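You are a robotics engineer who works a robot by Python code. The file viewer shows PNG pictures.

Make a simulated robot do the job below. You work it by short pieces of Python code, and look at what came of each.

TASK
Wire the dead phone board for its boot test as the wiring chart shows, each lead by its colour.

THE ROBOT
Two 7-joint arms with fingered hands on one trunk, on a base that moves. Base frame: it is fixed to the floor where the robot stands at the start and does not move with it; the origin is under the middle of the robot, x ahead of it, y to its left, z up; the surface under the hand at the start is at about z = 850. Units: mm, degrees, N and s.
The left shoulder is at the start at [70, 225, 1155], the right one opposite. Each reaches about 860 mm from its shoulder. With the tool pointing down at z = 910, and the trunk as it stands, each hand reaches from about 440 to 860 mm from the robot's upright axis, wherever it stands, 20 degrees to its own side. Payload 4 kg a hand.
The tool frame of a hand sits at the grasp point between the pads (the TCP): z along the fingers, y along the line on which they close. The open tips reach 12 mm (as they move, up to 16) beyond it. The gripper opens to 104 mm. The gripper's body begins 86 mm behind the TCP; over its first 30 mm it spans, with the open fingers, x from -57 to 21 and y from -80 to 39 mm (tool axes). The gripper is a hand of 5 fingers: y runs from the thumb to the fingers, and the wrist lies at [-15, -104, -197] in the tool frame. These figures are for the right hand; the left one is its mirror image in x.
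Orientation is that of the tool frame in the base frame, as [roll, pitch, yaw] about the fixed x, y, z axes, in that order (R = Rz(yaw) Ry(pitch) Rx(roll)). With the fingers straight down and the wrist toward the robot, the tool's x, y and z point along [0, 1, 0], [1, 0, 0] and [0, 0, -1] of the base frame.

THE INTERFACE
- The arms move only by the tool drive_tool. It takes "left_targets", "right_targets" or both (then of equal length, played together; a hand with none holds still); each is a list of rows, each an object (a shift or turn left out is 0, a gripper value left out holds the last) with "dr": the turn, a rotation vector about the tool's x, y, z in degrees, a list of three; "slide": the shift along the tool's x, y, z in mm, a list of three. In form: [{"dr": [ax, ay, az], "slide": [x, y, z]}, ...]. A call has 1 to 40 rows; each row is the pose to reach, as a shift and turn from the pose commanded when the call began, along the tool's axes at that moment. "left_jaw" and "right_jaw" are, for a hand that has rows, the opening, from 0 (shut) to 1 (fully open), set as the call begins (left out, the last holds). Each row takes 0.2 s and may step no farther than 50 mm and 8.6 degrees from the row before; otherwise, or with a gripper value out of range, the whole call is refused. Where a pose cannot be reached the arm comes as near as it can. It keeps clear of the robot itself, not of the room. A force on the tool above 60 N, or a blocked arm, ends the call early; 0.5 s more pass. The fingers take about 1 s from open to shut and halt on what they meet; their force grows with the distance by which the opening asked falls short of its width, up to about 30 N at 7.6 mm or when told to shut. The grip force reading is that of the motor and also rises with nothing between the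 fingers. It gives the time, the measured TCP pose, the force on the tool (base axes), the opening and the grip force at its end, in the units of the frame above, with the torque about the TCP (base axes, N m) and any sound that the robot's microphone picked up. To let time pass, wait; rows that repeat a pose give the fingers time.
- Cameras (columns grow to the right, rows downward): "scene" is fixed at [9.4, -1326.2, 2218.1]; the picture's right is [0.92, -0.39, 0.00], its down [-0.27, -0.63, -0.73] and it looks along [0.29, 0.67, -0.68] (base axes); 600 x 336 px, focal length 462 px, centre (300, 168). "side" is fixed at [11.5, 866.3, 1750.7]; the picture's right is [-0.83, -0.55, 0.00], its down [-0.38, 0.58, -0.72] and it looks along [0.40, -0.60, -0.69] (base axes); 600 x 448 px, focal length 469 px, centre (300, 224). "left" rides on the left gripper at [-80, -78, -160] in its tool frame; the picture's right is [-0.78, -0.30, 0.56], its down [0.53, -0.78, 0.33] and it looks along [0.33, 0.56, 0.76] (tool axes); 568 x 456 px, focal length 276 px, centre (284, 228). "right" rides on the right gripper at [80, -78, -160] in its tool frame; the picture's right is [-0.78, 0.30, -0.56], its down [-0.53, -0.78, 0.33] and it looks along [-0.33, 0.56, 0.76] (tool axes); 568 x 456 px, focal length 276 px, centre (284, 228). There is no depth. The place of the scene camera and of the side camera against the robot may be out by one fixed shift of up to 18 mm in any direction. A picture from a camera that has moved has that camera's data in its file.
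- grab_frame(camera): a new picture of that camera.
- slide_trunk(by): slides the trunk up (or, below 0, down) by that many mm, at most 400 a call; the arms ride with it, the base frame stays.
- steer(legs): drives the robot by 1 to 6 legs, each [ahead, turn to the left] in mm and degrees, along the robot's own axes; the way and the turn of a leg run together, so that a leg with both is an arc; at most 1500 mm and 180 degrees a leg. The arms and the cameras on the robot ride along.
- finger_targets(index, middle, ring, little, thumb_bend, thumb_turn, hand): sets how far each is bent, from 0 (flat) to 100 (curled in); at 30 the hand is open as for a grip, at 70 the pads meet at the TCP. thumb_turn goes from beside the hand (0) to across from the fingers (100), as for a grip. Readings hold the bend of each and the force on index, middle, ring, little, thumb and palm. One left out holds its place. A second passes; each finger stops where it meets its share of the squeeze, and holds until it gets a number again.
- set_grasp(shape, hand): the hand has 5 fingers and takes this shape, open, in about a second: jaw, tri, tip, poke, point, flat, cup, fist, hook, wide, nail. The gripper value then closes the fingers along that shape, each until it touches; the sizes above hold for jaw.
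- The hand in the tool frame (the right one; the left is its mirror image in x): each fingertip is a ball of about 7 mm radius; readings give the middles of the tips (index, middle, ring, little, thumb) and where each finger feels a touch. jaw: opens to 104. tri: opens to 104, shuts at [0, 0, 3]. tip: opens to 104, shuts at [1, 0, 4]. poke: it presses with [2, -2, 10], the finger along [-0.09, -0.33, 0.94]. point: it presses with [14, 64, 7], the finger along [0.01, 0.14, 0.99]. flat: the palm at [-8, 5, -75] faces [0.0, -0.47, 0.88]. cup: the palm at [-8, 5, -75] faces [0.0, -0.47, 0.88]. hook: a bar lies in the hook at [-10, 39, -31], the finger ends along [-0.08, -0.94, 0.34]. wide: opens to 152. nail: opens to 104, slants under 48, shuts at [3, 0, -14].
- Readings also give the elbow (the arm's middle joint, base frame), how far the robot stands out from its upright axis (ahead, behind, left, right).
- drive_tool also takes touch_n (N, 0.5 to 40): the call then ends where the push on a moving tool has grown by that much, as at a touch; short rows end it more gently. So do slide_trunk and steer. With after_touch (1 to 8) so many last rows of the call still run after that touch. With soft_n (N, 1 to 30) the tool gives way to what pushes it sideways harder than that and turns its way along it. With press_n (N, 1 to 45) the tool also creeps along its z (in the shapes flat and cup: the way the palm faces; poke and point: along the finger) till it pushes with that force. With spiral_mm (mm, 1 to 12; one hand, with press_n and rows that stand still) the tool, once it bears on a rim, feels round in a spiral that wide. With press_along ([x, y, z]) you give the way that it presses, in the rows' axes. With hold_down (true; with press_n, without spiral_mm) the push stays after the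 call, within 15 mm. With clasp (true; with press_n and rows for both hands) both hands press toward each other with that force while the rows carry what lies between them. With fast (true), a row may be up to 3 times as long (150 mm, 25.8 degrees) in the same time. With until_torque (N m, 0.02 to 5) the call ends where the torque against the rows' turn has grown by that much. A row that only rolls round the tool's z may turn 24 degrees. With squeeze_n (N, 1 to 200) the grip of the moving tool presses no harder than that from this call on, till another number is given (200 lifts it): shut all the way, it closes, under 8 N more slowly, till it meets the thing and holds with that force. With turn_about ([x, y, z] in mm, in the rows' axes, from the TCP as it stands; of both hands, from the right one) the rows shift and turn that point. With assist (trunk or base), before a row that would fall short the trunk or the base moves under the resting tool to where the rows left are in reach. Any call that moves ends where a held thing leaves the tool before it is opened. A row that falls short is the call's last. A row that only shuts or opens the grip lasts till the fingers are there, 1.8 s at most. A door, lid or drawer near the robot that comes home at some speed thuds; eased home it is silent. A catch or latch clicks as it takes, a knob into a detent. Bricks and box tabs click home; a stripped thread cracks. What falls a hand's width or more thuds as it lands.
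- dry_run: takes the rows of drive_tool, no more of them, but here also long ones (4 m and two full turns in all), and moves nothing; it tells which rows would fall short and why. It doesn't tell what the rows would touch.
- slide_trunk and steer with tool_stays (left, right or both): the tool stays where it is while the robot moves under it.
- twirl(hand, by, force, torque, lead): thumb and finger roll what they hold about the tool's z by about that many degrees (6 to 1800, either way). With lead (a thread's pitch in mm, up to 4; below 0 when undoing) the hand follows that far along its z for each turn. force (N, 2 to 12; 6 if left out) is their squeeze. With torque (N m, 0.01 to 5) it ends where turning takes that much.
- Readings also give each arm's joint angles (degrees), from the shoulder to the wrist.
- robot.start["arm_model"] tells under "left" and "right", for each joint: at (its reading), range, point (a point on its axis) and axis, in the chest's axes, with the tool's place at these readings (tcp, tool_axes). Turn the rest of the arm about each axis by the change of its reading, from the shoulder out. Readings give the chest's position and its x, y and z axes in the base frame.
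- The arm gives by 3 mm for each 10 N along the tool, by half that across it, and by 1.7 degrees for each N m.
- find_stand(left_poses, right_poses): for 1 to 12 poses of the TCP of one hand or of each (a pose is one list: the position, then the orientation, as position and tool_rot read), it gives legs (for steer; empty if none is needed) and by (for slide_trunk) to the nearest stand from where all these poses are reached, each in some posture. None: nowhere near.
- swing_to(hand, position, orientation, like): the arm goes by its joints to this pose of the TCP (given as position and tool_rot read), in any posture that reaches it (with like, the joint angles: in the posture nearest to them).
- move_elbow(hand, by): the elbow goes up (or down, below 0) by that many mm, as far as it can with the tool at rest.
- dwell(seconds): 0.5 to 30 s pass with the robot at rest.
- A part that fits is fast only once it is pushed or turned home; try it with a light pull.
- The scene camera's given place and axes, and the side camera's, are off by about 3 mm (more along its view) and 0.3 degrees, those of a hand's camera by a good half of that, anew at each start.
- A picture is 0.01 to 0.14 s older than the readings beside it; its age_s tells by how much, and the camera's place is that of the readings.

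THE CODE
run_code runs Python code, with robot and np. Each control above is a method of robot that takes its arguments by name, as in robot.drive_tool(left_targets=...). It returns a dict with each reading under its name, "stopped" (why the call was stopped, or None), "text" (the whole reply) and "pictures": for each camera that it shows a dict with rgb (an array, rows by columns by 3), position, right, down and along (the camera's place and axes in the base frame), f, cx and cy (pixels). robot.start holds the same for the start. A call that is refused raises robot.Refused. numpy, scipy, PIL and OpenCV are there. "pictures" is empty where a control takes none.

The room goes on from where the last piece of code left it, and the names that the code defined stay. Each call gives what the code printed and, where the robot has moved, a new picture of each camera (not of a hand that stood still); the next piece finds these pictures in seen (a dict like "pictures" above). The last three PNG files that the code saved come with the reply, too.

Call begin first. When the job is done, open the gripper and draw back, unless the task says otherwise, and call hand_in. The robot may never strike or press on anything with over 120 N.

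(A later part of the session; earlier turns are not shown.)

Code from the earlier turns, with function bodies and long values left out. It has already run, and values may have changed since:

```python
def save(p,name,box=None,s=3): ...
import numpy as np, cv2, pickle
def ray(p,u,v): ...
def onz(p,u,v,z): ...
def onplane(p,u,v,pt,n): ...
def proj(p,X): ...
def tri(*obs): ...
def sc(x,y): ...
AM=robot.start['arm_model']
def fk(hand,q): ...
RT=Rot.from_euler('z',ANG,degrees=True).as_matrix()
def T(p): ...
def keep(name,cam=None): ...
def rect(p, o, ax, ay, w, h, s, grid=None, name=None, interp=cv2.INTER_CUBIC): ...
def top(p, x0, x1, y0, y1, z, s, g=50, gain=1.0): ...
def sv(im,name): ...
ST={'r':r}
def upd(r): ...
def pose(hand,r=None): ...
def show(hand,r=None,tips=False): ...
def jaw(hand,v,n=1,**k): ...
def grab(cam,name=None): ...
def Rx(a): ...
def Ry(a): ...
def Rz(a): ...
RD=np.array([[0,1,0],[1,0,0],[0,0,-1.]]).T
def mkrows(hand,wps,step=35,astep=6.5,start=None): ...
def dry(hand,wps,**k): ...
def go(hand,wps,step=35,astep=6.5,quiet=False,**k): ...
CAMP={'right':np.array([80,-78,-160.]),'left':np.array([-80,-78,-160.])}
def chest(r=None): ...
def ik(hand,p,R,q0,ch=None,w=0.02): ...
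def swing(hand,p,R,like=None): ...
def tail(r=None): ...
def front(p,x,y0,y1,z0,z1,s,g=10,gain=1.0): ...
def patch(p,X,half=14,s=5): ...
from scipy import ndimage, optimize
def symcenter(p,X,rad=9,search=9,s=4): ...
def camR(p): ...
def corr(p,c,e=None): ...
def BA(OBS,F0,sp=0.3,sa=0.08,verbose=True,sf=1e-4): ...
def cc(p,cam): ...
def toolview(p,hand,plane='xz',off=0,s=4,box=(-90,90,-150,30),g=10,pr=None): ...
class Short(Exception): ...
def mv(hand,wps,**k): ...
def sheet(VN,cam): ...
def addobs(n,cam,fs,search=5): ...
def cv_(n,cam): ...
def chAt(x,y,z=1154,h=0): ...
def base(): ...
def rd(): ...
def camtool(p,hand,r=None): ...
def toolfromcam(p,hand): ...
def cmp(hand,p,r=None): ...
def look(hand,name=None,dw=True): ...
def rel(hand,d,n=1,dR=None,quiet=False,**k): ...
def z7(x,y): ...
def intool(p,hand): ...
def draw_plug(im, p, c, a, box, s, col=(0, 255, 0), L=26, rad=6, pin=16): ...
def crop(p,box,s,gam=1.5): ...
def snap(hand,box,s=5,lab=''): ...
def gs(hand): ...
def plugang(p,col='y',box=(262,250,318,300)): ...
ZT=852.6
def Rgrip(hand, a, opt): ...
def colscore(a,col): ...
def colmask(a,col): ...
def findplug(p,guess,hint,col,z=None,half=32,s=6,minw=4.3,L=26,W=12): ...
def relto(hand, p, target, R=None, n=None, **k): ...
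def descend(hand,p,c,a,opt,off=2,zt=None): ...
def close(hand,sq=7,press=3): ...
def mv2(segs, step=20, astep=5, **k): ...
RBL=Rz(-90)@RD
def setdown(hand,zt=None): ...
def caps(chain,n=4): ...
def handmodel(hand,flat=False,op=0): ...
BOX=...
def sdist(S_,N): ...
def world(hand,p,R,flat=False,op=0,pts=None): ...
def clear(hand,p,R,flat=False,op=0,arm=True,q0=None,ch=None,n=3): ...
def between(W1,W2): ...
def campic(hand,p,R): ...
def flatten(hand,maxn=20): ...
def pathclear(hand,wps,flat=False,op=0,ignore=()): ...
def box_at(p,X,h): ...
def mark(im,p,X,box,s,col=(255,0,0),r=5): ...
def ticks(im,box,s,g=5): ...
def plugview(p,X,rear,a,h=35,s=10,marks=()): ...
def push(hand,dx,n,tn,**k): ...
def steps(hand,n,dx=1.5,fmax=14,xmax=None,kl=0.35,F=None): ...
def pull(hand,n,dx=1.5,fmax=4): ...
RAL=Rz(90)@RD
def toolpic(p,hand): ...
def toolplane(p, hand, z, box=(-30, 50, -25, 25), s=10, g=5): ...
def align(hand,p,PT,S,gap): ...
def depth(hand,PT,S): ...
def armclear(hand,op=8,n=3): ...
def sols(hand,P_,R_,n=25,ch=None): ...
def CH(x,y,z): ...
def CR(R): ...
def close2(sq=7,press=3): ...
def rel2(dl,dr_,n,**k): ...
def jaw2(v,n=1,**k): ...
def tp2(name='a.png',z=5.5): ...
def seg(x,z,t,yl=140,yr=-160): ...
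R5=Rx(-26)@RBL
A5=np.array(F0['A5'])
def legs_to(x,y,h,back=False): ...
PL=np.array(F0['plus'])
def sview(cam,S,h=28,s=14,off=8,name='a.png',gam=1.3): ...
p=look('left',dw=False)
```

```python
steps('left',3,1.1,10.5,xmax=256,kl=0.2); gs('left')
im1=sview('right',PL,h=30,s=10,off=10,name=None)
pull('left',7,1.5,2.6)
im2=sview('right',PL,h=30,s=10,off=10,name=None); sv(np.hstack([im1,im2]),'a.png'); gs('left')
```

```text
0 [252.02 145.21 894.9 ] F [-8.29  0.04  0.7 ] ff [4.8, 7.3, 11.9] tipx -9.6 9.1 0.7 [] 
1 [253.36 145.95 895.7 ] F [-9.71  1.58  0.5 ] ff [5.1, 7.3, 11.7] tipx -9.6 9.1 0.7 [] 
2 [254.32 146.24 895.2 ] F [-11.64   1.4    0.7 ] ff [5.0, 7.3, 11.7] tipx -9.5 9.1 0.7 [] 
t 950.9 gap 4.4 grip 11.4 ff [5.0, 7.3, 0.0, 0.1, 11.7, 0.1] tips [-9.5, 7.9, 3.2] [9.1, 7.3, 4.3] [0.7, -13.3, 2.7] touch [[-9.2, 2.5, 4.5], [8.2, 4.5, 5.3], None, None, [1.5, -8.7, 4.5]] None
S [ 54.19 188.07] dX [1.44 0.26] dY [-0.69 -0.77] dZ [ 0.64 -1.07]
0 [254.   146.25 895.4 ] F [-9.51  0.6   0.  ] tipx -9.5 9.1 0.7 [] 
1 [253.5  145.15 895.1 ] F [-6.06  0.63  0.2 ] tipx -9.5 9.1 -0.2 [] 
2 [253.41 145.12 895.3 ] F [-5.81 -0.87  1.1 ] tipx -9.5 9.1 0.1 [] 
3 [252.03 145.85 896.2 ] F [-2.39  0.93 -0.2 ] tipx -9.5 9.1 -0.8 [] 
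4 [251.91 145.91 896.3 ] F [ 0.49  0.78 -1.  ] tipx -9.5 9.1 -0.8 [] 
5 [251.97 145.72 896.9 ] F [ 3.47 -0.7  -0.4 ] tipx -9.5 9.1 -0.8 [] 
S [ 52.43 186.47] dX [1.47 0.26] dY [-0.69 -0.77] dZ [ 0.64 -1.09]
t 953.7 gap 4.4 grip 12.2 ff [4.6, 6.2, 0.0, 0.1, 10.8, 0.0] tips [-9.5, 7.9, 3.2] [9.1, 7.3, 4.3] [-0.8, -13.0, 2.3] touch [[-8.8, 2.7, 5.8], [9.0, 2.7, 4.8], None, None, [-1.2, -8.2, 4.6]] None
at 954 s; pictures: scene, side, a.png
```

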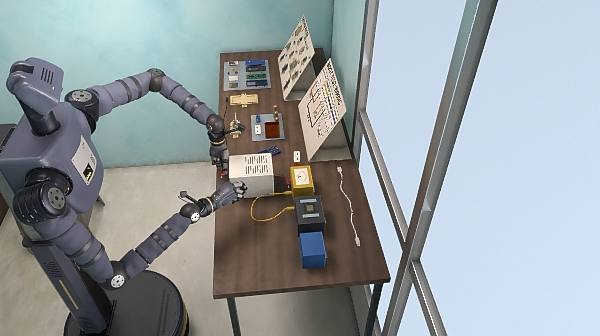

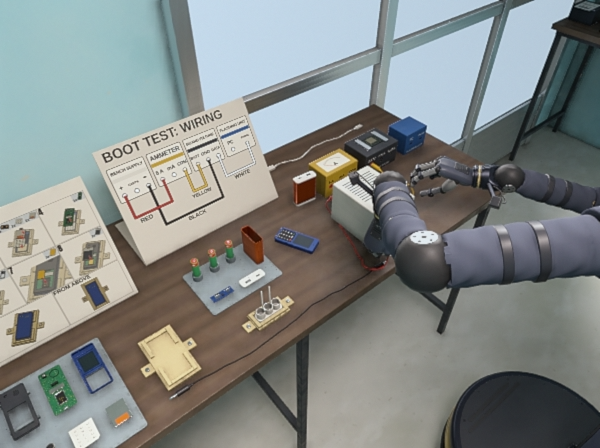

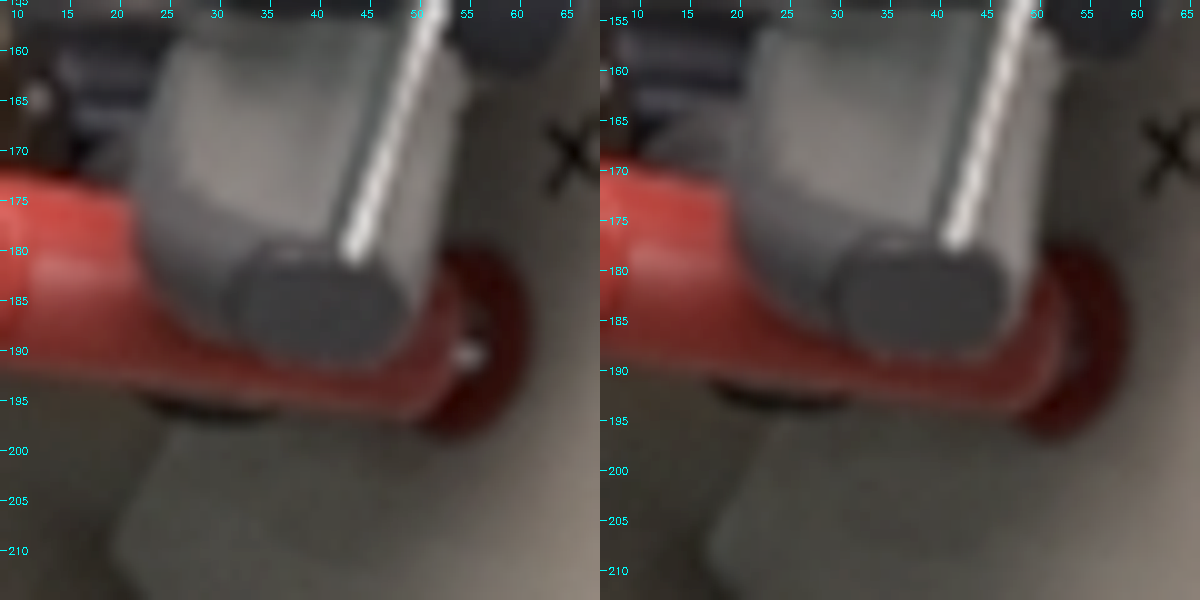

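```python
rel('left',[1.6,0,0],1,quiet=True); jaw('left',0.24); gs('left')
P_,R_=pose('left'); GRIP=(P_.copy(),R_.copy()); rel('left',R_@np.array([6,0,-30]),3,quiet=True)
Rv2=Rz(62)@Ry(-40)@RD
for P2 in ([330,-10,930],):
    print(clear('right',np.array(P2,float),Rv2,op=8)[:3], np.array(P2)+Rv2@CAMP['right'])
im=sview('right',PL,h=40,s=10,off=14)
ps=grab('side'); save(ps,'b.png',box=(340,200,420,270),s=10)
```

```text
t 955.6 gap 22.6 grip 0.1 ff [0.0, 0.0, 0.0, 0.1, 0.0, 0.1] tips [-8.8, 19.2, 4.3] [8.7, 20.3, 4.6] [0.3, -21.1, 3.7] touch None None
([(18.1, 'index', 'supply'), (54.6, 'thumb', 'table'), (94.5, 'thumb', 'apron')], [29.0, 2.0, -27.0, 73.0, 75.0, -43.0, -62.0], np.float64(0.0)) [ 183.03 -116.01 1002.43]
S [ 53.18 186.54] dX [1.46 0.26] dY [-0.69 -0.77] dZ [ 0.64 -1.08]
at 957 s; pictures: scene, left, side, a.png, b.png
```

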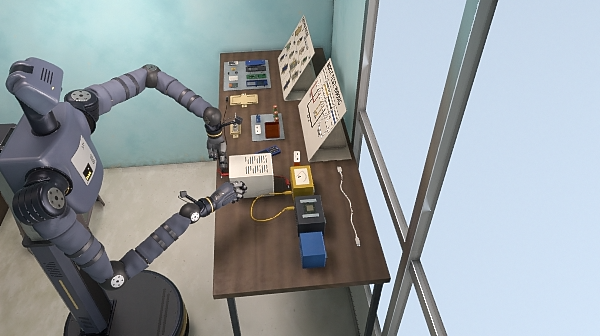

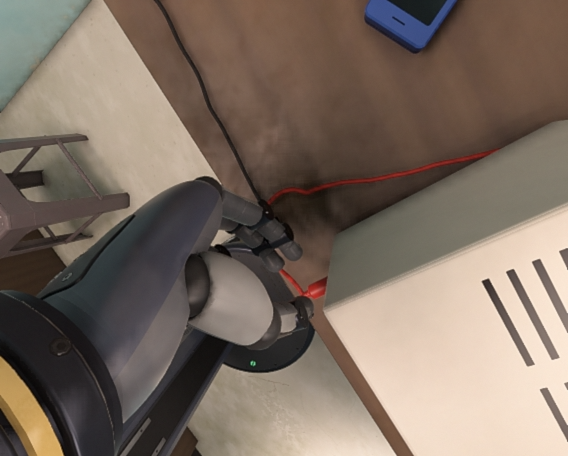

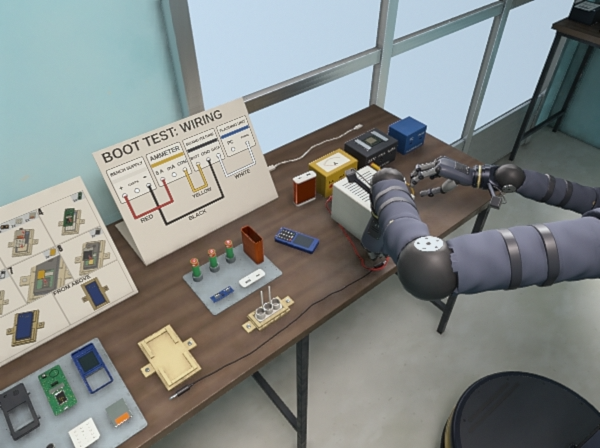

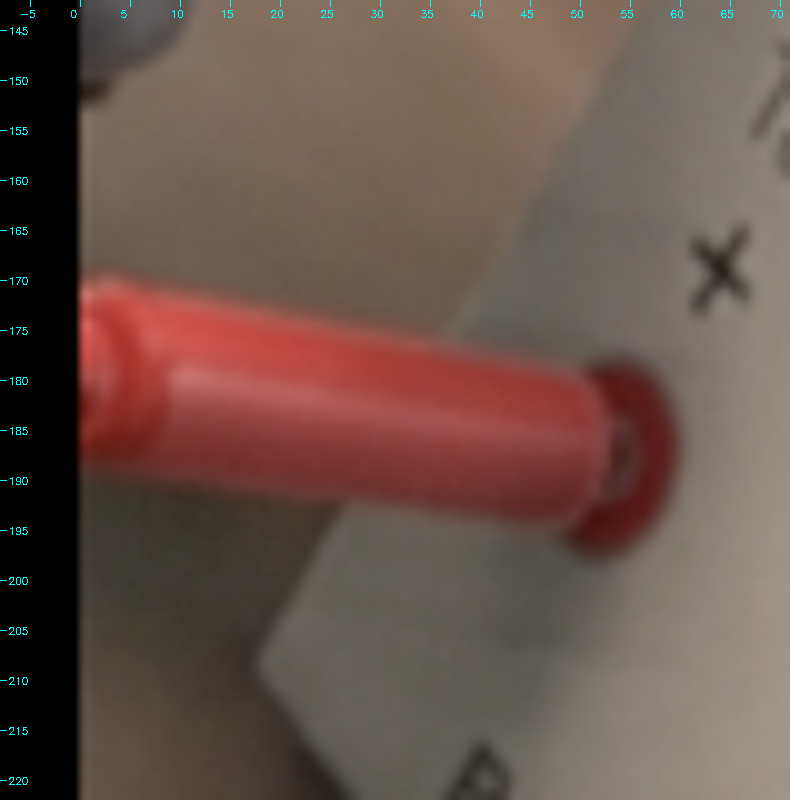

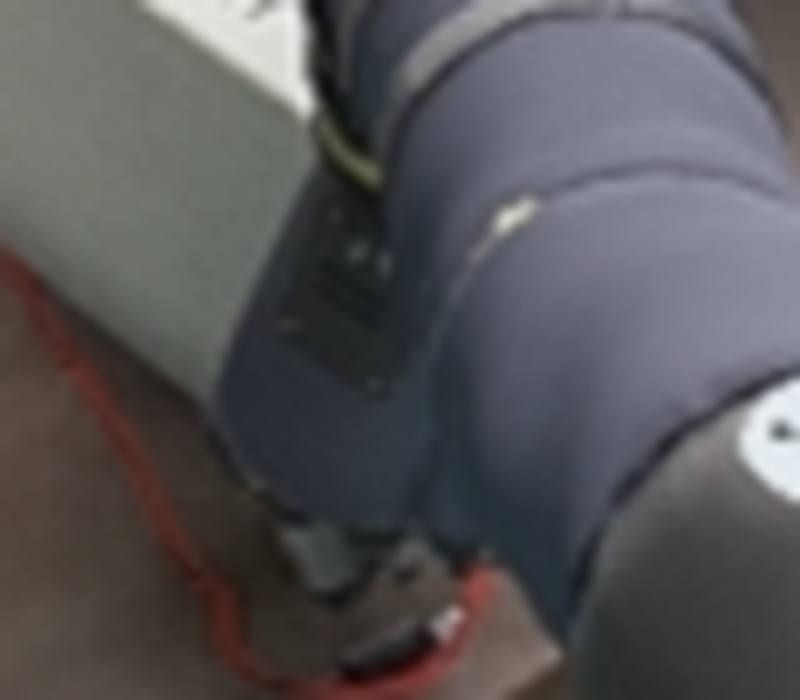

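```python
Pg,Rg=GRIP; Rg2=Ry(-5)@Rg
print(Pg); W,N=world('left',np.array([255.5,Pg[1],Pg[2]]),Rg2); print(sdist(W,N)[:2])
tgt=np.array([252.5,145.2,895.6])
mv('left',[(tgt+Rg2@np.array([0,0,-14]),Rg2),(tgt,Rg2)],step=10)
jaw('left',0,n=5,squeeze_n=20); gs('left'); show('left')
ims=[]
def face(pr,S):
    # silhouette of the plug's front face and of the ring along the axis
    im=pr['rgb'].astype(float); u=proj(pr,S); d=proj(pr,S+[1,0,0])-u; ts=np.arange(-8,8,0.25)
    return np.array([ndimage.map_coordinates(im[...,0],[[u[1]+d[1]*t+3],[u[0]+d[0]*t]],order=1)[0] for t in ts])
for i in range(6):
    steps('left',2,1.3,22,kl=0.2)
    im=sview('right',PL,h=14,s=10,off=2,name=None); ims.append(im)
    if -(RT.T@np.array(ST['r']['left_wrist_force']))[0]>19: break
sv(np.hstack([i[:270,:270] for i in ims]),'a.png'); gs('left')
```

```text
[251.88 146.01 896.7 ]
[(0.1, 'index', 'supply'), (25.1, 'middle', 'table')]
left t 957.7 pos [253.43 144.39 894.6 ] x [-0.993, -0.087, -0.084] z [0.12, -0.662, -0.739] F [ 0.24 -0.76  0.6 ] gap 22.6 grip 0.1 stop None
   q [73.9, 55.9, -96.1, 97.2, 77.7, -64.9, 140.0] elbow [  -4.14  389.59 1209.5 ]
   err [ 0.93 -0.81 -1.  ] [0.32 0.21 0.01]
t 959.6 gap 6.6 grip 19.8 ff [8.8, 8.4, 0.0, 0.0, 17.8, 0.0] tips [-8.0, 8.9, 3.7] [6.9, 9.5, 3.0] [0.2, -12.6, 2.5] touch [[-7.8, 5.3, 4.2], [6.7, 4.7, 3.7], None, None, [0.2, -7.3, 3.4]] None
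left t 959.6 pos [253.24 144.65 894.9 ] x [-0.993, -0.089, -0.084] z [0.121, -0.665, -0.737] F [ 0.79 -0.17  0.3 ] gap 6.6 grip 19.8 stop None
   q [73.9, 55.9, -96.1, 97.2, 77.7, -64.9, 140.0] elbow [  -4.14  389.59 1209.5 ]
0 [253.43 144.71 894.8 ] F [-0.98  0.11  0.1 ] ff [8.9, 8.6, 17.9] tipx -8.0 6.9 0.2 [] 
1 [253.75 144.7  894.7 ] F [-4.27  0.24 -0.4 ] ff [9.0, 9.1, 18.4] tipx -8.0 6.9 0.2 [] 
S [ 53.99 186.36] dX [1.45 0.26] dY [-0.69 -0.77] dZ [ 0.64 -1.08]
0 [254.79 144.4  894.9 ] F [-6.6  -1.01  0.5 ] ff [8.8, 9.1, 18.9] tipx -8.0 6.9 0.2 [] 
1 [255.16 144.2  894.7 ] F [-7.97  1.39  1.1 ] ff [9.1, 9.5, 19.4] tipx -8.0 6.9 1.0 [] 
S [ 54.66 186.95] dX [1.44 0.26] dY [-0.69 -0.77] dZ [ 0.64 -1.07]
0 [255.38 144.17 894.8 ] F [-9.38  0.85  0.5 ] ff [9.2, 9.7, 18.9] tipx -8.0 6.9 1.0 [] 
1 [258.1  145.85 896.  ] F [-8.28  0.35  1.1 ] ff [9.8, 9.2, 18.6] tipx -8.0 6.9 0.7 [] 
S [ 54.38 186.74] dX [1.45 0.26] dY [-0.68 -0.77] dZ [ 0.64 -1.07]
0 [258.7  145.62 895.8 ] F [-10.1    1.15   0.8 ] ff [10.7, 10.0, 19.3] tipx -7.4 6.9 0.7 [] 
1 [257.61 145.07 894.8 ] F [-11.37   0.86  -0.5 ] ff [12.3, 10.1, 19.2] tipx -7.4 6.1 0.7 [] 
S [ 54.82 187.16] dX [1.44 0.26] dY [-0.68 -0.77] dZ [ 0.64 -1.07]
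0 [257.78 145.23 894.5 ] F [-12.18  -0.23   1.1 ] ff [12.5, 9.8, 19.6] tipx -7.4 6.0 0.7 [] 
1 [257.97 145.29 894.4 ] F [-13.78   0.53   1.1 ] ff [13.6, 9.7, 20.3] tipx -7.4 6.0 0.2 [] 
S [ 55.02 188.78] dX [1.44 0.25] dY [-0.69 -0.77] dZ [ 0.64 -1.07]
0 [257.24 145.27 894.8 ] F [-16.7   -0.18   0.5 ] ff [13.6, 10.0, 19.6] tipx -7.4 6.0 0.2 [] 
1 [260.65 146.75 894.7 ] F [-15.23   2.17   1.1 ] ff [21.5, 8.3, 18.7] tipx -7.4 7.8 1.3 [] 
S [ 55.66 189.23] dX [1.43 0.25] dY [-0.69 -0.77] dZ [ 0.64 -1.07]
t 965.6 gap 5.8 grip 19.8 ff [21.5, 8.3, 0.0, 0.1, 18.7, 0.1] tips [-7.4, 7.9, 4.4] [7.8, 8.3, 3.7] [1.3, -13.7, 2.2] touch [[-10.3, 6.4, 4.4], [7.8, 3.8, 3.5], None, None, [1.3, -8.0, 2.5]] None
at 966 s; pictures: scene, left, side, a.png
```

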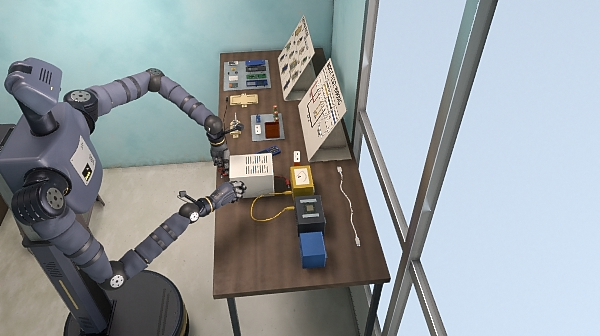

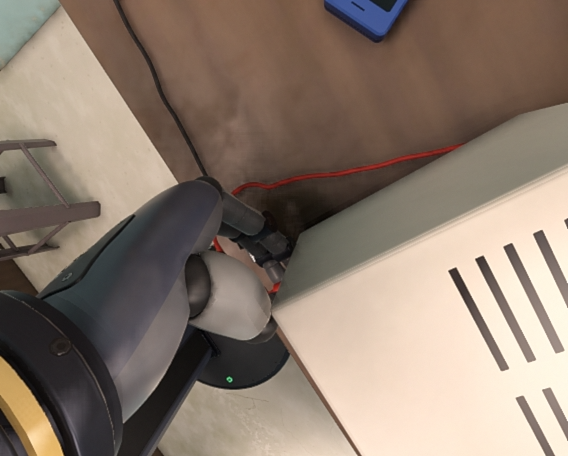

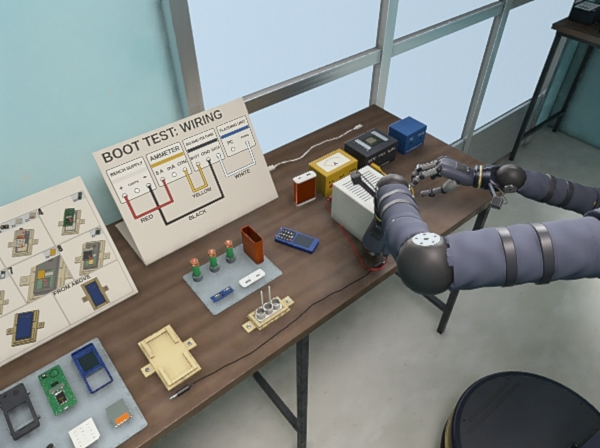

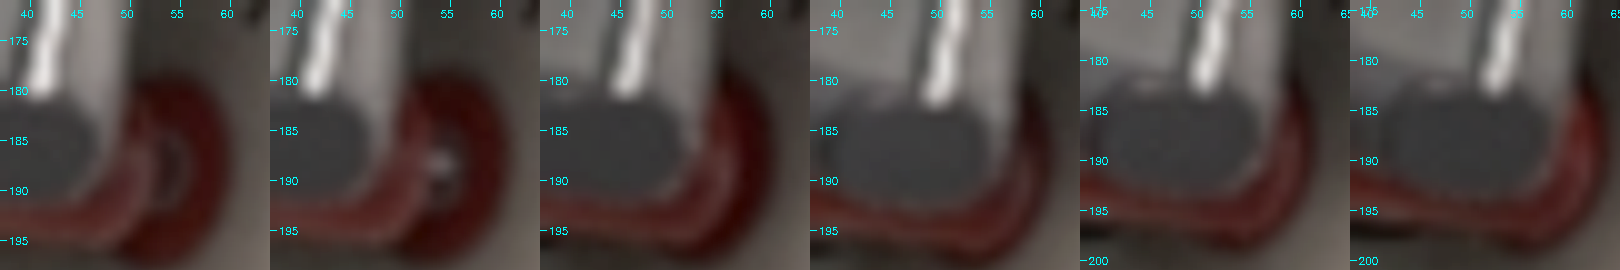

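```python
pull('left',7,1.6,-1.5)
im1=sview('right',PL,h=30,s=10,off=10,name=None)
jaw('left',0.24); gs('left')
P_,R_=pose('left'); rel('left',R_@np.array([8,0,-30]),3,quiet=True)
im2=sview('right',PL,h=30,s=10,off=10,name=None); sv(np.hstack([im1,im2]),'a.png')
```

```text
0 [260.91 146.93 894.9 ] F [-12.93   0.48  -1.3 ] tipx -7.4 8.1 1.3 [] 
1 [260.81 146.91 895.  ] F [-10.82   0.09  -0.7 ] tipx -7.4 8.1 0.1 [] 
2 [260.59 146.94 895.  ] F [-9.44  1.04 -0.4 ] tipx -7.4 8.1 0.1 [] 
3 [260.25 147.04 895.1 ] F [-5.36  0.74  0.5 ] tipx -7.4 8.1 0.1 [] 
4 [259.5  147.44 895.8 ] F [-2.41 -0.33 -0.3 ] tipx -7.4 8.1 0.0 [] 
5 [259.3  147.38 895.7 ] F [-1.4   1.13 -0.3 ] tipx -7.4 8.1 0.0 [] 
S [ 50.4  185.77] dX [1.48 0.27] dY [-0.69 -0.78] dZ [ 0.65 -1.09]
t 969.3 gap 26.2 grip 0.0 ff [0.9, 0.0, 0.0, 0.1, 0.0, 0.1] tips [-8.7, 20.0, 3.8] [7.7, 19.2, 3.4] [-0.3, -20.7, 2.6] touch [[-14.4, 21.2, 2.7], None, None, None, None] None
S [ 50.86 185.63] dX [1.48 0.27] dY [-0.69 -0.78] dZ [ 0.64 -1.09]
at 970 s; pictures: scene, left, side, a.png
```

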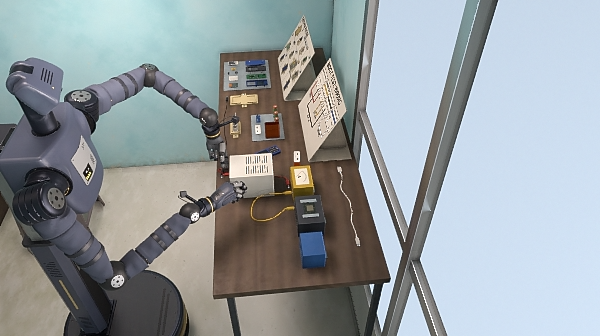

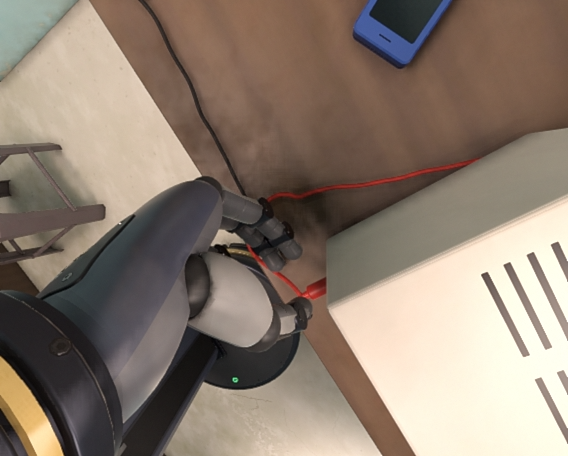

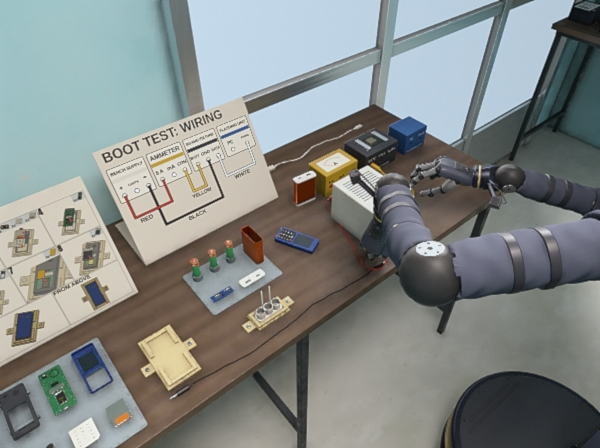

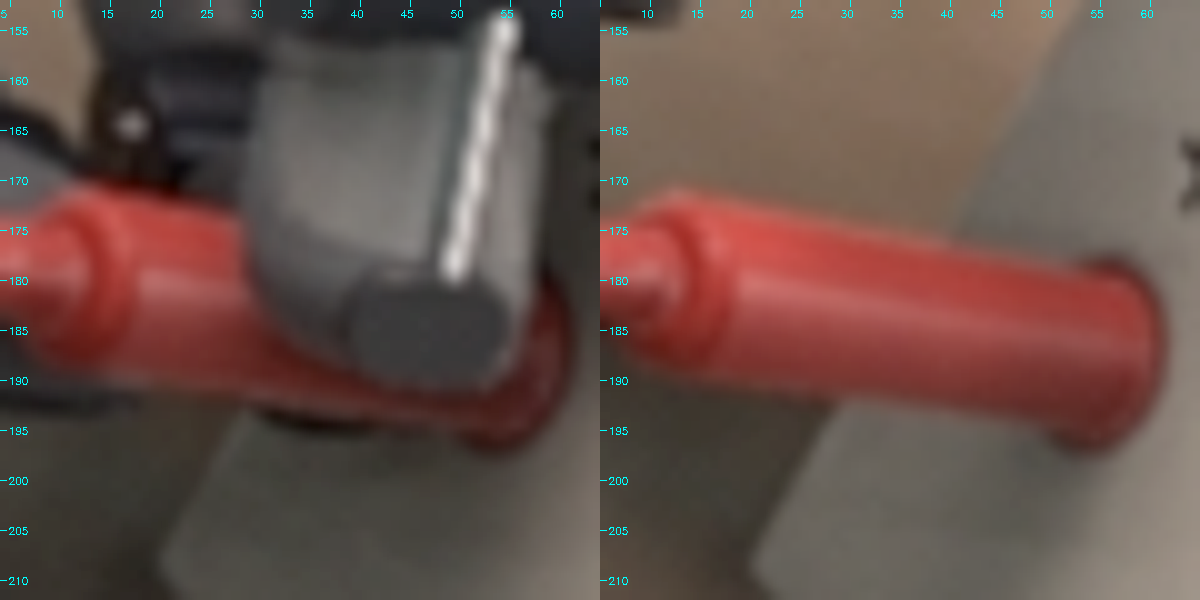

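```python
mv('left',[((225,200,960),Rx(-25)@Rz(60)@RD),((260,250,1030),Rz(15)@RD),((400,275,1020),RD)])
pr=look('right'); p=look('left',dw=False)
sv(top(p,200,600,30,400,ZT+3,2.6,20,1.2),'a.png')
sv(front(pr,272,20,180,855,985,6,10,1.2),'b.png')
```

```text
left t 974.9 pos [ 400.72  273.43 1022.  ] x [0.002, 1.0, 0.0] z [-0.0, 0.0, -1.0] F [ 0.45  0.24 -0.4 ] gap 26.2 grip 0.1 stop None
   q [89.3, 54.9, -98.2, 76.2, 73.7, -48.0, 30.6] elbow [   3.89  388.01 1265.2 ]
   err [ 0.72 -1.57  2.  ] [ 0.   0.  -0.1]
at 975 s; pictures: scene, left, side, a.png, b.png
```

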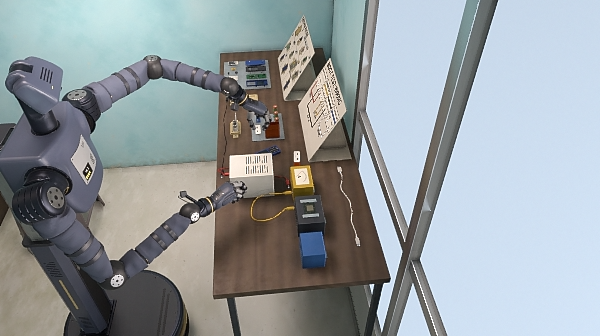

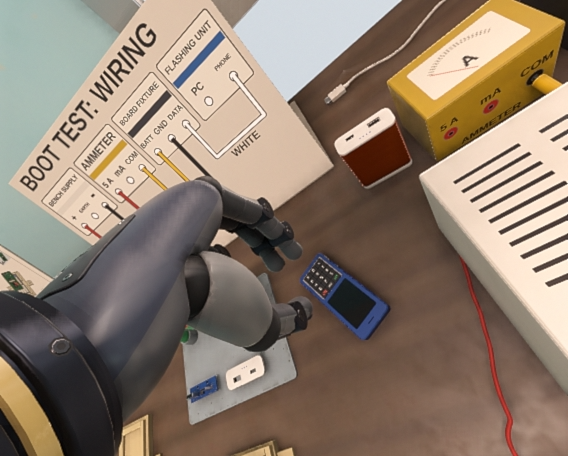

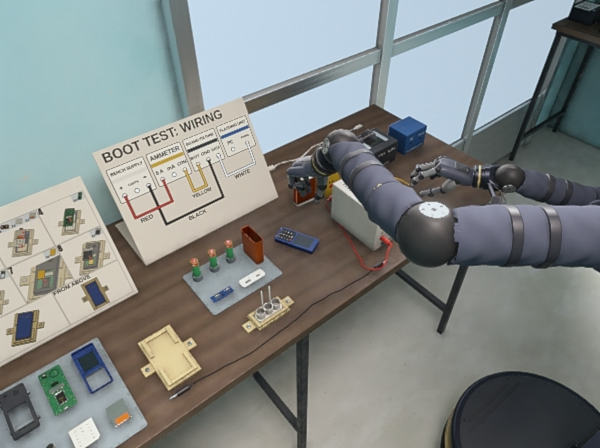

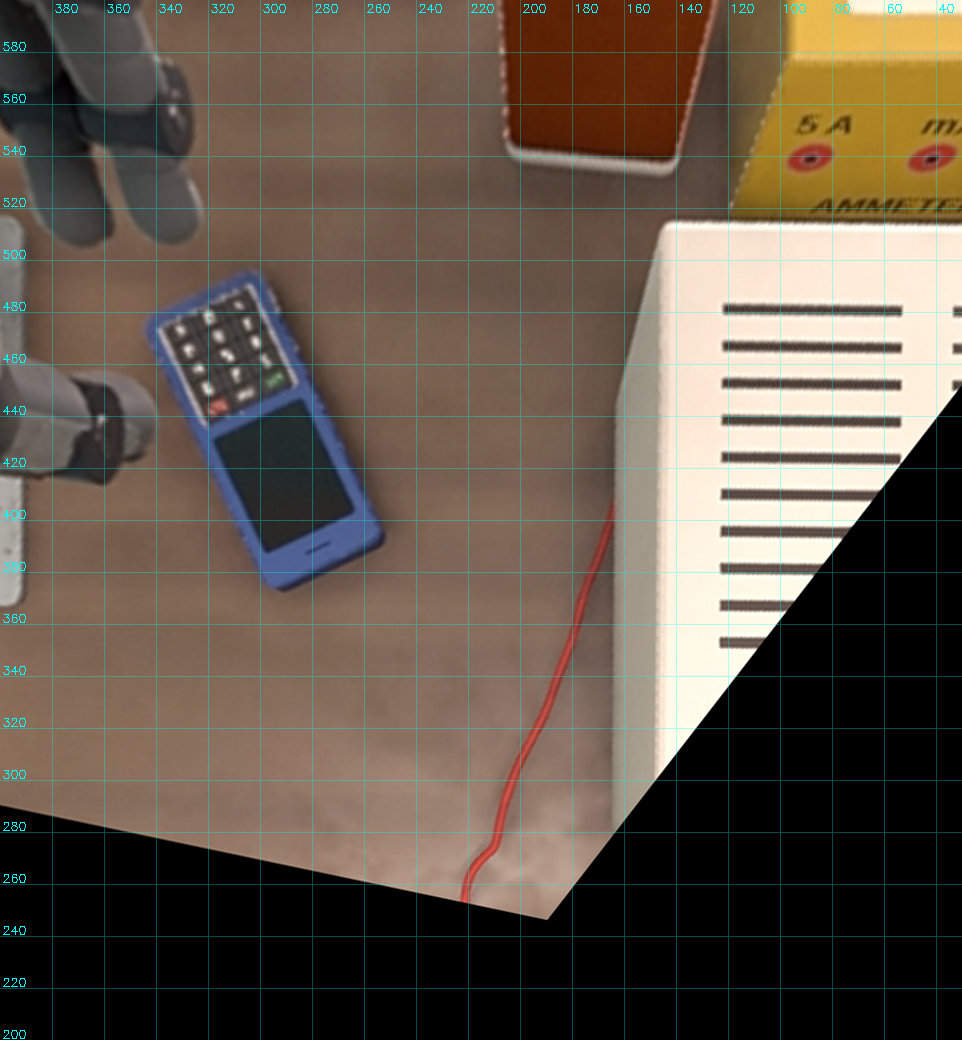

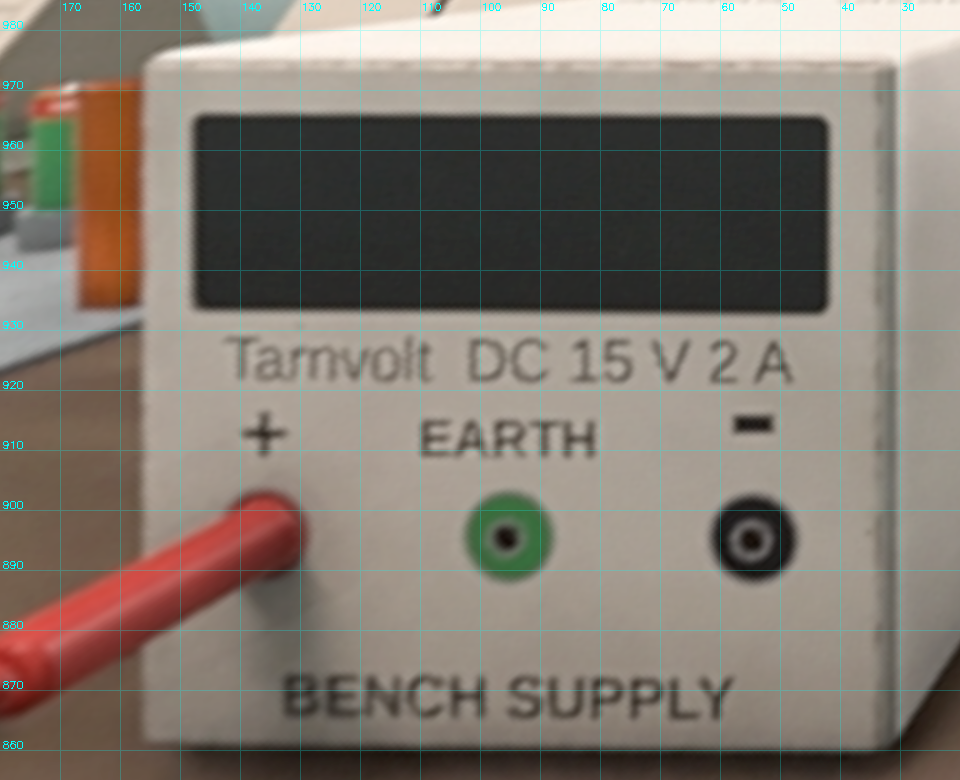

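```python
BOX['supply']=([275,34,850],[446.5,164,979])
for pitch in (0,4,8):
    out=[]
    for lean in (-40,-30,-20,-10,0,10,20,30):
        R_=Rx(lean)@Ry(-pitch)@RBL; cen=A5+[5.5-30.7,0,0]; P_=cen-R_@np.array([2.5,-1.5,5])
        W,N=world('left',P_,R_,False); s=sdist(W,N)[0]
        W,N=world('left',P_-[8,0,0],R_,False); s2=[x for x in sdist(W,N) if x[2]=='supply'][0]
        out.append((lean,s[0],s[1],s[2],s2[0]))
    print(pitch,out)
print(ST['r']['left_fingertips'],ST['r']['left_bend'])
```

```text
0 [(-40, -6.6, 'palm2', 'bank', 12.7), (-30, -5.3, 'ring', 'ammeter', 11.8), (-20, -7.2, 'ring', 'ammeter', 11.7), (-10, -6.2, 'ring', 'ammeter', 11.7), (0, -8.9, 'ring', 'ammeter', 11.7), (10, -9.2, 'ring', 'ammeter', 11.7), (20, -9.6, 'ring', 'ammeter', 11.7), (30, -14.7, 'little', 'ammeter', 11.7)]
4 [(-40, -4.7, 'ring', 'ammeter', 6.6), (-30, -3.1, 'ring', 'ammeter', 5.9), (-20, -3.5, 'ring', 'ammeter', 5.8), (-10, -4.0, 'ring', 'ammeter', 5.8), (0, -5.9, 'ring', 'ammeter', 5.8), (10, -6.1, 'ring', 'ammeter', 5.8), (20, -6.1, 'ring', 'ammeter', 5.8), (30, -12.3, 'little', 'ammeter', 5.8)]
8 [(-40, -1.6, 'ring', 'ammeter', -0.1), (-30, -0.2, 'ring', 'ammeter', -0.8), (-20, 0.1, 'ring', 'ammeter', -0.1), (-10, -0.8, 'ring', 'ammeter', -0.0), (0, -2.3, 'ring', 'ammeter', -0.0), (10, -2.8, 'ring', 'ammeter', -0.0), (20, -3.3, 'little', 'ammeter', -0.0), (30, -10.0, 'little', 'ammeter', -0.1)]
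[[-8.7, 20.0, 3.8], [7.7, 19.2, 3.4], [25.0, -7.0, -54.9], [37.0, -8.1, -62.0], [-0.3, -20.7, 2.6]] [60.0, 61.0, 95.0, 96.0, 60.0, 100.0]
at 975 s; pictures: none, as the robot has not moved
```

```python
def margin(hand,q):
    rg=np.array(AM[hand]['range']); q=np.array(q); return round(float(np.min(np.minimum(q-rg[:,0],rg[:,1]-q))),0)
def best(hand,P_,R_,ch,n=10):
    s=sols(hand,np.array(P_,float),R_,n,ch); return s[0] if s else None
RH=Rx(-18)@RD; HT=np.array([-14,64,7.])
RV5=Rz(75)@Ry(-55)@RD; PV5=np.array([593,-25,995.])
for (bx,by,cz) in [(-110,30,1270),(-90,-40,1270)]:
    ch=chAt(bx,by,cz,0); print('stand',bx,by,cz)
    for nm,P_,R_ in [('hook0',np.array([315,180,860])-RH@HT,RH),('hook1',np.array([540,290,860])-RH@HT,RH),('pickA',(515,270,864),Rz(-25)@RD),('setA',(535,320,864),RAL),('pickB',(535,320,864),RBL),('5A',(499,100,894),R5)]:
        print(' ',nm,best('left',P_,R_,ch))
    print('  view',best('right',PV5,RV5,ch))
q=campic('right',PV5,RV5); print(q['position'],proj(q,A5))
```

```text
stand -110 30 1270
  hook0 (10.3, [80, 57, -137, 133, -7, -54, 128], [144, 525, 1223])
  hook1 (55.3, [54, 57, -80, 89, 57, -30, 49], [120, 522, 1159])
  pickA (52.1, [32, 29, -26, 80, 43, -62, -9], [128, 408, 1030])
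  setA (22.0, [69, 20, -89, 49, 48, -93, 125], [256, 348, 1158])
  pickB None
  5A (42.7, [52, 20, -51, 45, 113, -71, -91], [218, 351, 1088])
  view (5.2, [65, 7, -40, 7, 137, -78, -111], [264, -220, 1143])
stand -90 -40 1270
  hook0 (11.0, [35, 80, -88, 133, -3, -39, 102], [25, 506, 1207])
  hook1 (52.8, [14, 34, -2, 87, 50, -62, 4], [63, 370, 1009])
  pickA (61.7, [33, 44, -36, 81, 58, -53, -9], [127, 407, 1074])
  setA (18.2, [41, 5, -3, 58, -31, -97, 85], [210, 213, 1035])
  pickB None
  5A (48.8, [61, 33, -79, 51, -37, 66, 79], [232, 351, 1134])
  view (32.5, [54, 9, -42, 35, -44, 61, 78], [253, -306, 1089])
[ 470.22 -174.11 1022.88] [ 90.76 282.58]
at 975 s; pictures: none, as the robot has not moved
```

```python
for (bx,by,cz) in [(-30,20,1270),(-30,20,1220)]:
    ch=chAt(bx,by,cz,0); print('stand',bx,by,cz)
    for nm,P_,R_ in [('pickA',(515,270,864),Rz(-25)@RD),('setA',(535,320,864),RAL),('pickB',(535,320,864),RBL),('5A',(499,100,894),R5)]:
        print(' ',nm,best('left',P_,R_,ch))
    print('  view',best('right',PV5,RV5,ch))
ch=chAt(-150,20,1270,0)
for nm,P_,R_ in [('hook0',np.array([315,180,860])-RH@HT,RH),('hook1',np.array([540,290,860])-RH@HT,RH)]: print(' ',nm,best('left',P_,R_,ch))
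```

```text
stand -30 20 1270
  pickA (21.6, [57, 58, -84, 99, -129, 37, -150], [202, 514, 1167])
  setA (15.5, [68, 34, -92, 77, -130, 99, -42], [303, 413, 1162])
  pickB (44.9, [74, 46, -102, 58, -45, 62, 83], [274, 467, 1197])
  5A (49.4, [38, 31, -45, 74, 108, -66, -80], [230, 404, 1052])
  view (55.6, [65, 34, -91, 62, 12, 50, 57], [297, -372, 1148])
stand -30 20 1220
  pickA (40.1, [53, 60, -71, 104, 55, -46, 24], [190, 521, 1116])
  setA (7.4, [32, -7, 3, 83, -48, -108, 73], [229, 205, 952])
  pickB (38.7, [59, 48, -65, 64, -72, 76, 96], [247, 476, 1107])
  5A (59.8, [53, 41, -67, 81, -55, 55, 102], [255, 446, 1069])
  view (59.5, [60, 36, -73, 70, -8, 45, 73], [282, -386, 1085])
  hook0 (16.7, [67, 63, -115, 127, 4, -47, 111], [69, 531, 1197])
  hook1 (56.7, [27, 34, -21, 78, 48, -56, 13], [64, 422, 1031])
at 975 s; pictures: none, as the robot has not moved
```

```python
mv('right',[((270,-120,1030),Rz(15)@Ry(-35)@RD),((200,-420,1110),Ry(-25)@RD)],step=45)
mv('left',[((330,270,1050),RD)])
r=upd(robot.steer(legs=legs_to(-150,20,0))); print(r['stopped'],base(),chest()[0])
r=upd(robot.set_grasp(shape='point',hand='left')); print(r['left_fingertips'])
HT=np.array(r['left_fingertips'][0])
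mv('left',[(np.array([330,215,960])-RH@HT,RH)])
p=look('left'); sv(top(p,200,600,30,400,ZT+2,2.6,20,1.2),'a.png'); print(ST['r']['left_fingertips'])
```

```text
right t 978.3 pos [ 200.97 -421.29 1110.4 ] x [-0.002, 1.0, 0.005] z [0.423, 0.005, -0.906] F [ 0.44 -0.07 -0.5 ] gap 28.4 grip 0.0 stop None
   q [4.7, 45.4, 11.4, 138.1, 35.0, -76.7, 26.0] elbow [-181.74 -557.15 1041.4 ]
   err [ 0.97 -1.29  0.4 ] [0.3 0.  0.1]
left t 979.4 pos [ 326.33  267.44 1050.4 ] x [-0.003, 1.0, 0.003] z [0.003, 0.004, -1.0] F [ 0.35 -0.1   0.  ] gap 26.2 grip 0.0 stop None
   q [92.1, 67.2, -96.7, 97.3, 67.5, -54.6, 39.6] elbow [ -53.46  425.87 1270.2 ]
   err [-3.67 -2.56  0.4 ] [ 0.2 -0.2  0.2]
None [-151.08   19.66    0.3 ] [-149.95   21.06 1268.4 ]
[[-13.9, 64.2, 0.0], [10.7, -6.5, -54.6], [25.0, -11.1, -55.7], [38.5, -10.0, -61.0], [-19.3, 33.6, -27.1]]
left t 989.0 pos [266.01 228.75 953.9 ] x [-0.003, 0.951, -0.311] z [-0.004, -0.311, -0.951] F [ 0.59  0.81 -0.2 ] gap 0.0 grip 0.0 stop None
   q [72.7, 75.4, -101.9, 135.2, 30.2, -46.9, 88.5] elbow [  15.04  558.02 1233.9 ]
   err [ 0.21  0.53 -1.8 ] [-0.1   0.29  0.11]
[[-13.6, 61.8, 0.7], [10.0, -6.8, -57.3], [25.5, -10.4, -63.5], [37.5, -9.0, -67.1], [-17.4, 29.6, -27.3]]
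at 990 s; pictures: scene, right, left, side, a.png
```

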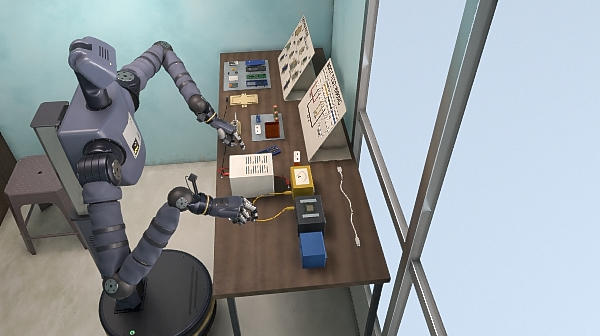

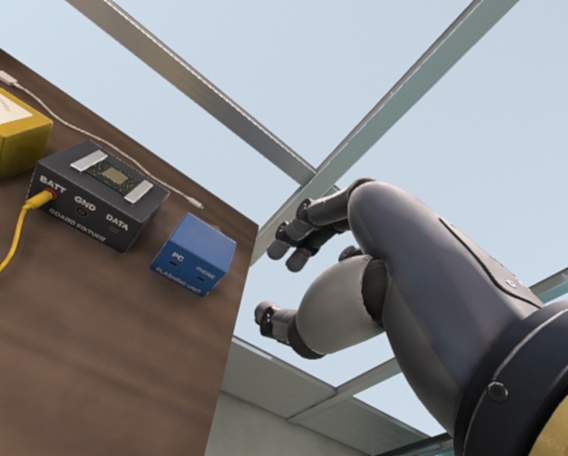

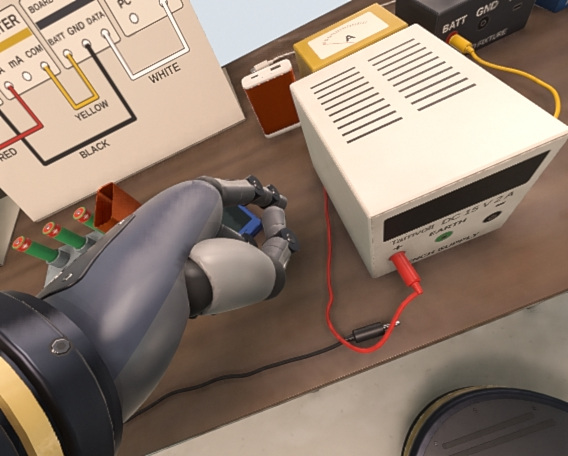

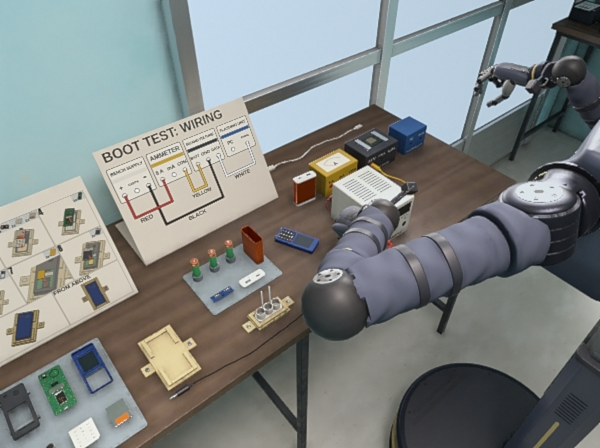

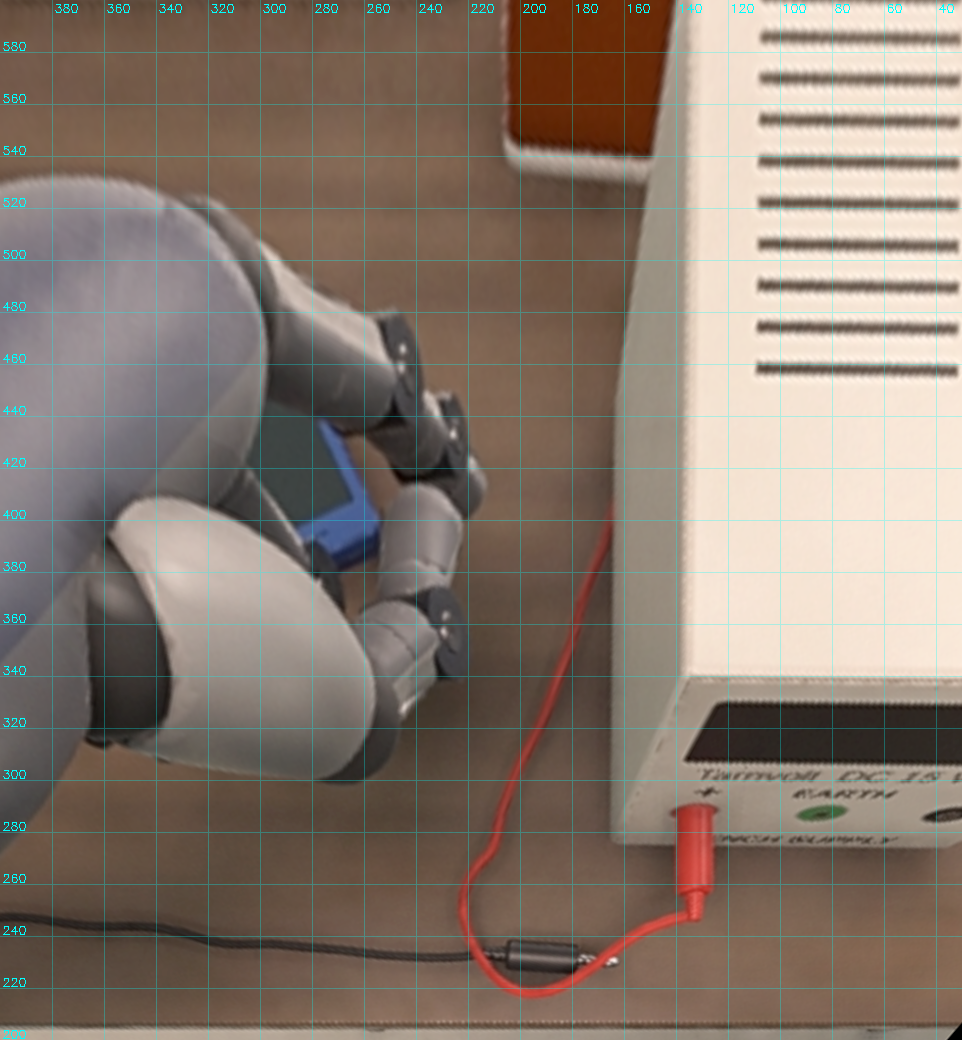

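```python
HT=np.array([-13.7,62.5,0.5])
def tipto(x,y,z,R=RH): return (np.array([x,y,z])-R@HT,R)
mv('left',[tipto(302,182,915),tipto(302,182,ZT+17)],step=20)
rel('left',[0,0,-13],10,touch_n=1.5,quiet=True); P_,R_=pose('left'); t0=P_+R_@HT; print('tip',t0,ST['r']['stopped'])
zt=t0[2]+1.0
r=mv('left',[tipto(302,182,zt),tipto(330,215,zt),tipto(400,226,zt),tipto(470,256,zt),tipto(520,280,zt)],step=12); print(r['left_finger forces'])
p=look('left'); sv(top(p,300,660,60,400,ZT+3,2.6,20,1.2),'a.png')
```

```text
left t 991.3 pos [240.11 193.87 865.9 ] x [-0.0, 0.95, -0.312] z [0.003, -0.312, -0.95] F [ 0.24 -0.76 -1.2 ] gap 0.0 grip 0.0 stop None
   q [57.5, 65.2, -104.9, 129.7, 4.7, -48.8, 105.3] elbow [  48.6   537.36 1182.3 ]
   err [ 0.61 -1.31  0.06] [-0.2  -0.19  0.06]
tip [303.7  181.63 858.61] None
left t 999.2 pos [456.4  293.39 855.5 ] x [-0.0, 0.953, -0.302] z [0.003, -0.302, -0.953] F [ 0.61 -0.96 -0.6 ] gap 0.0 grip 0.0 stop None
   q [82.9, 50.7, -122.0, 83.9, 54.7, -14.9, 71.0] elbow [ 138.9   490.91 1230.5 ]
   err [-1.1   0.21 -0.35] [ 0.4  -0.19  0.06]
[0.0, 0.0, 0.1, 0.0, 0.1, 0.1]
at 1000 s; pictures: scene, left, side, a.png
```

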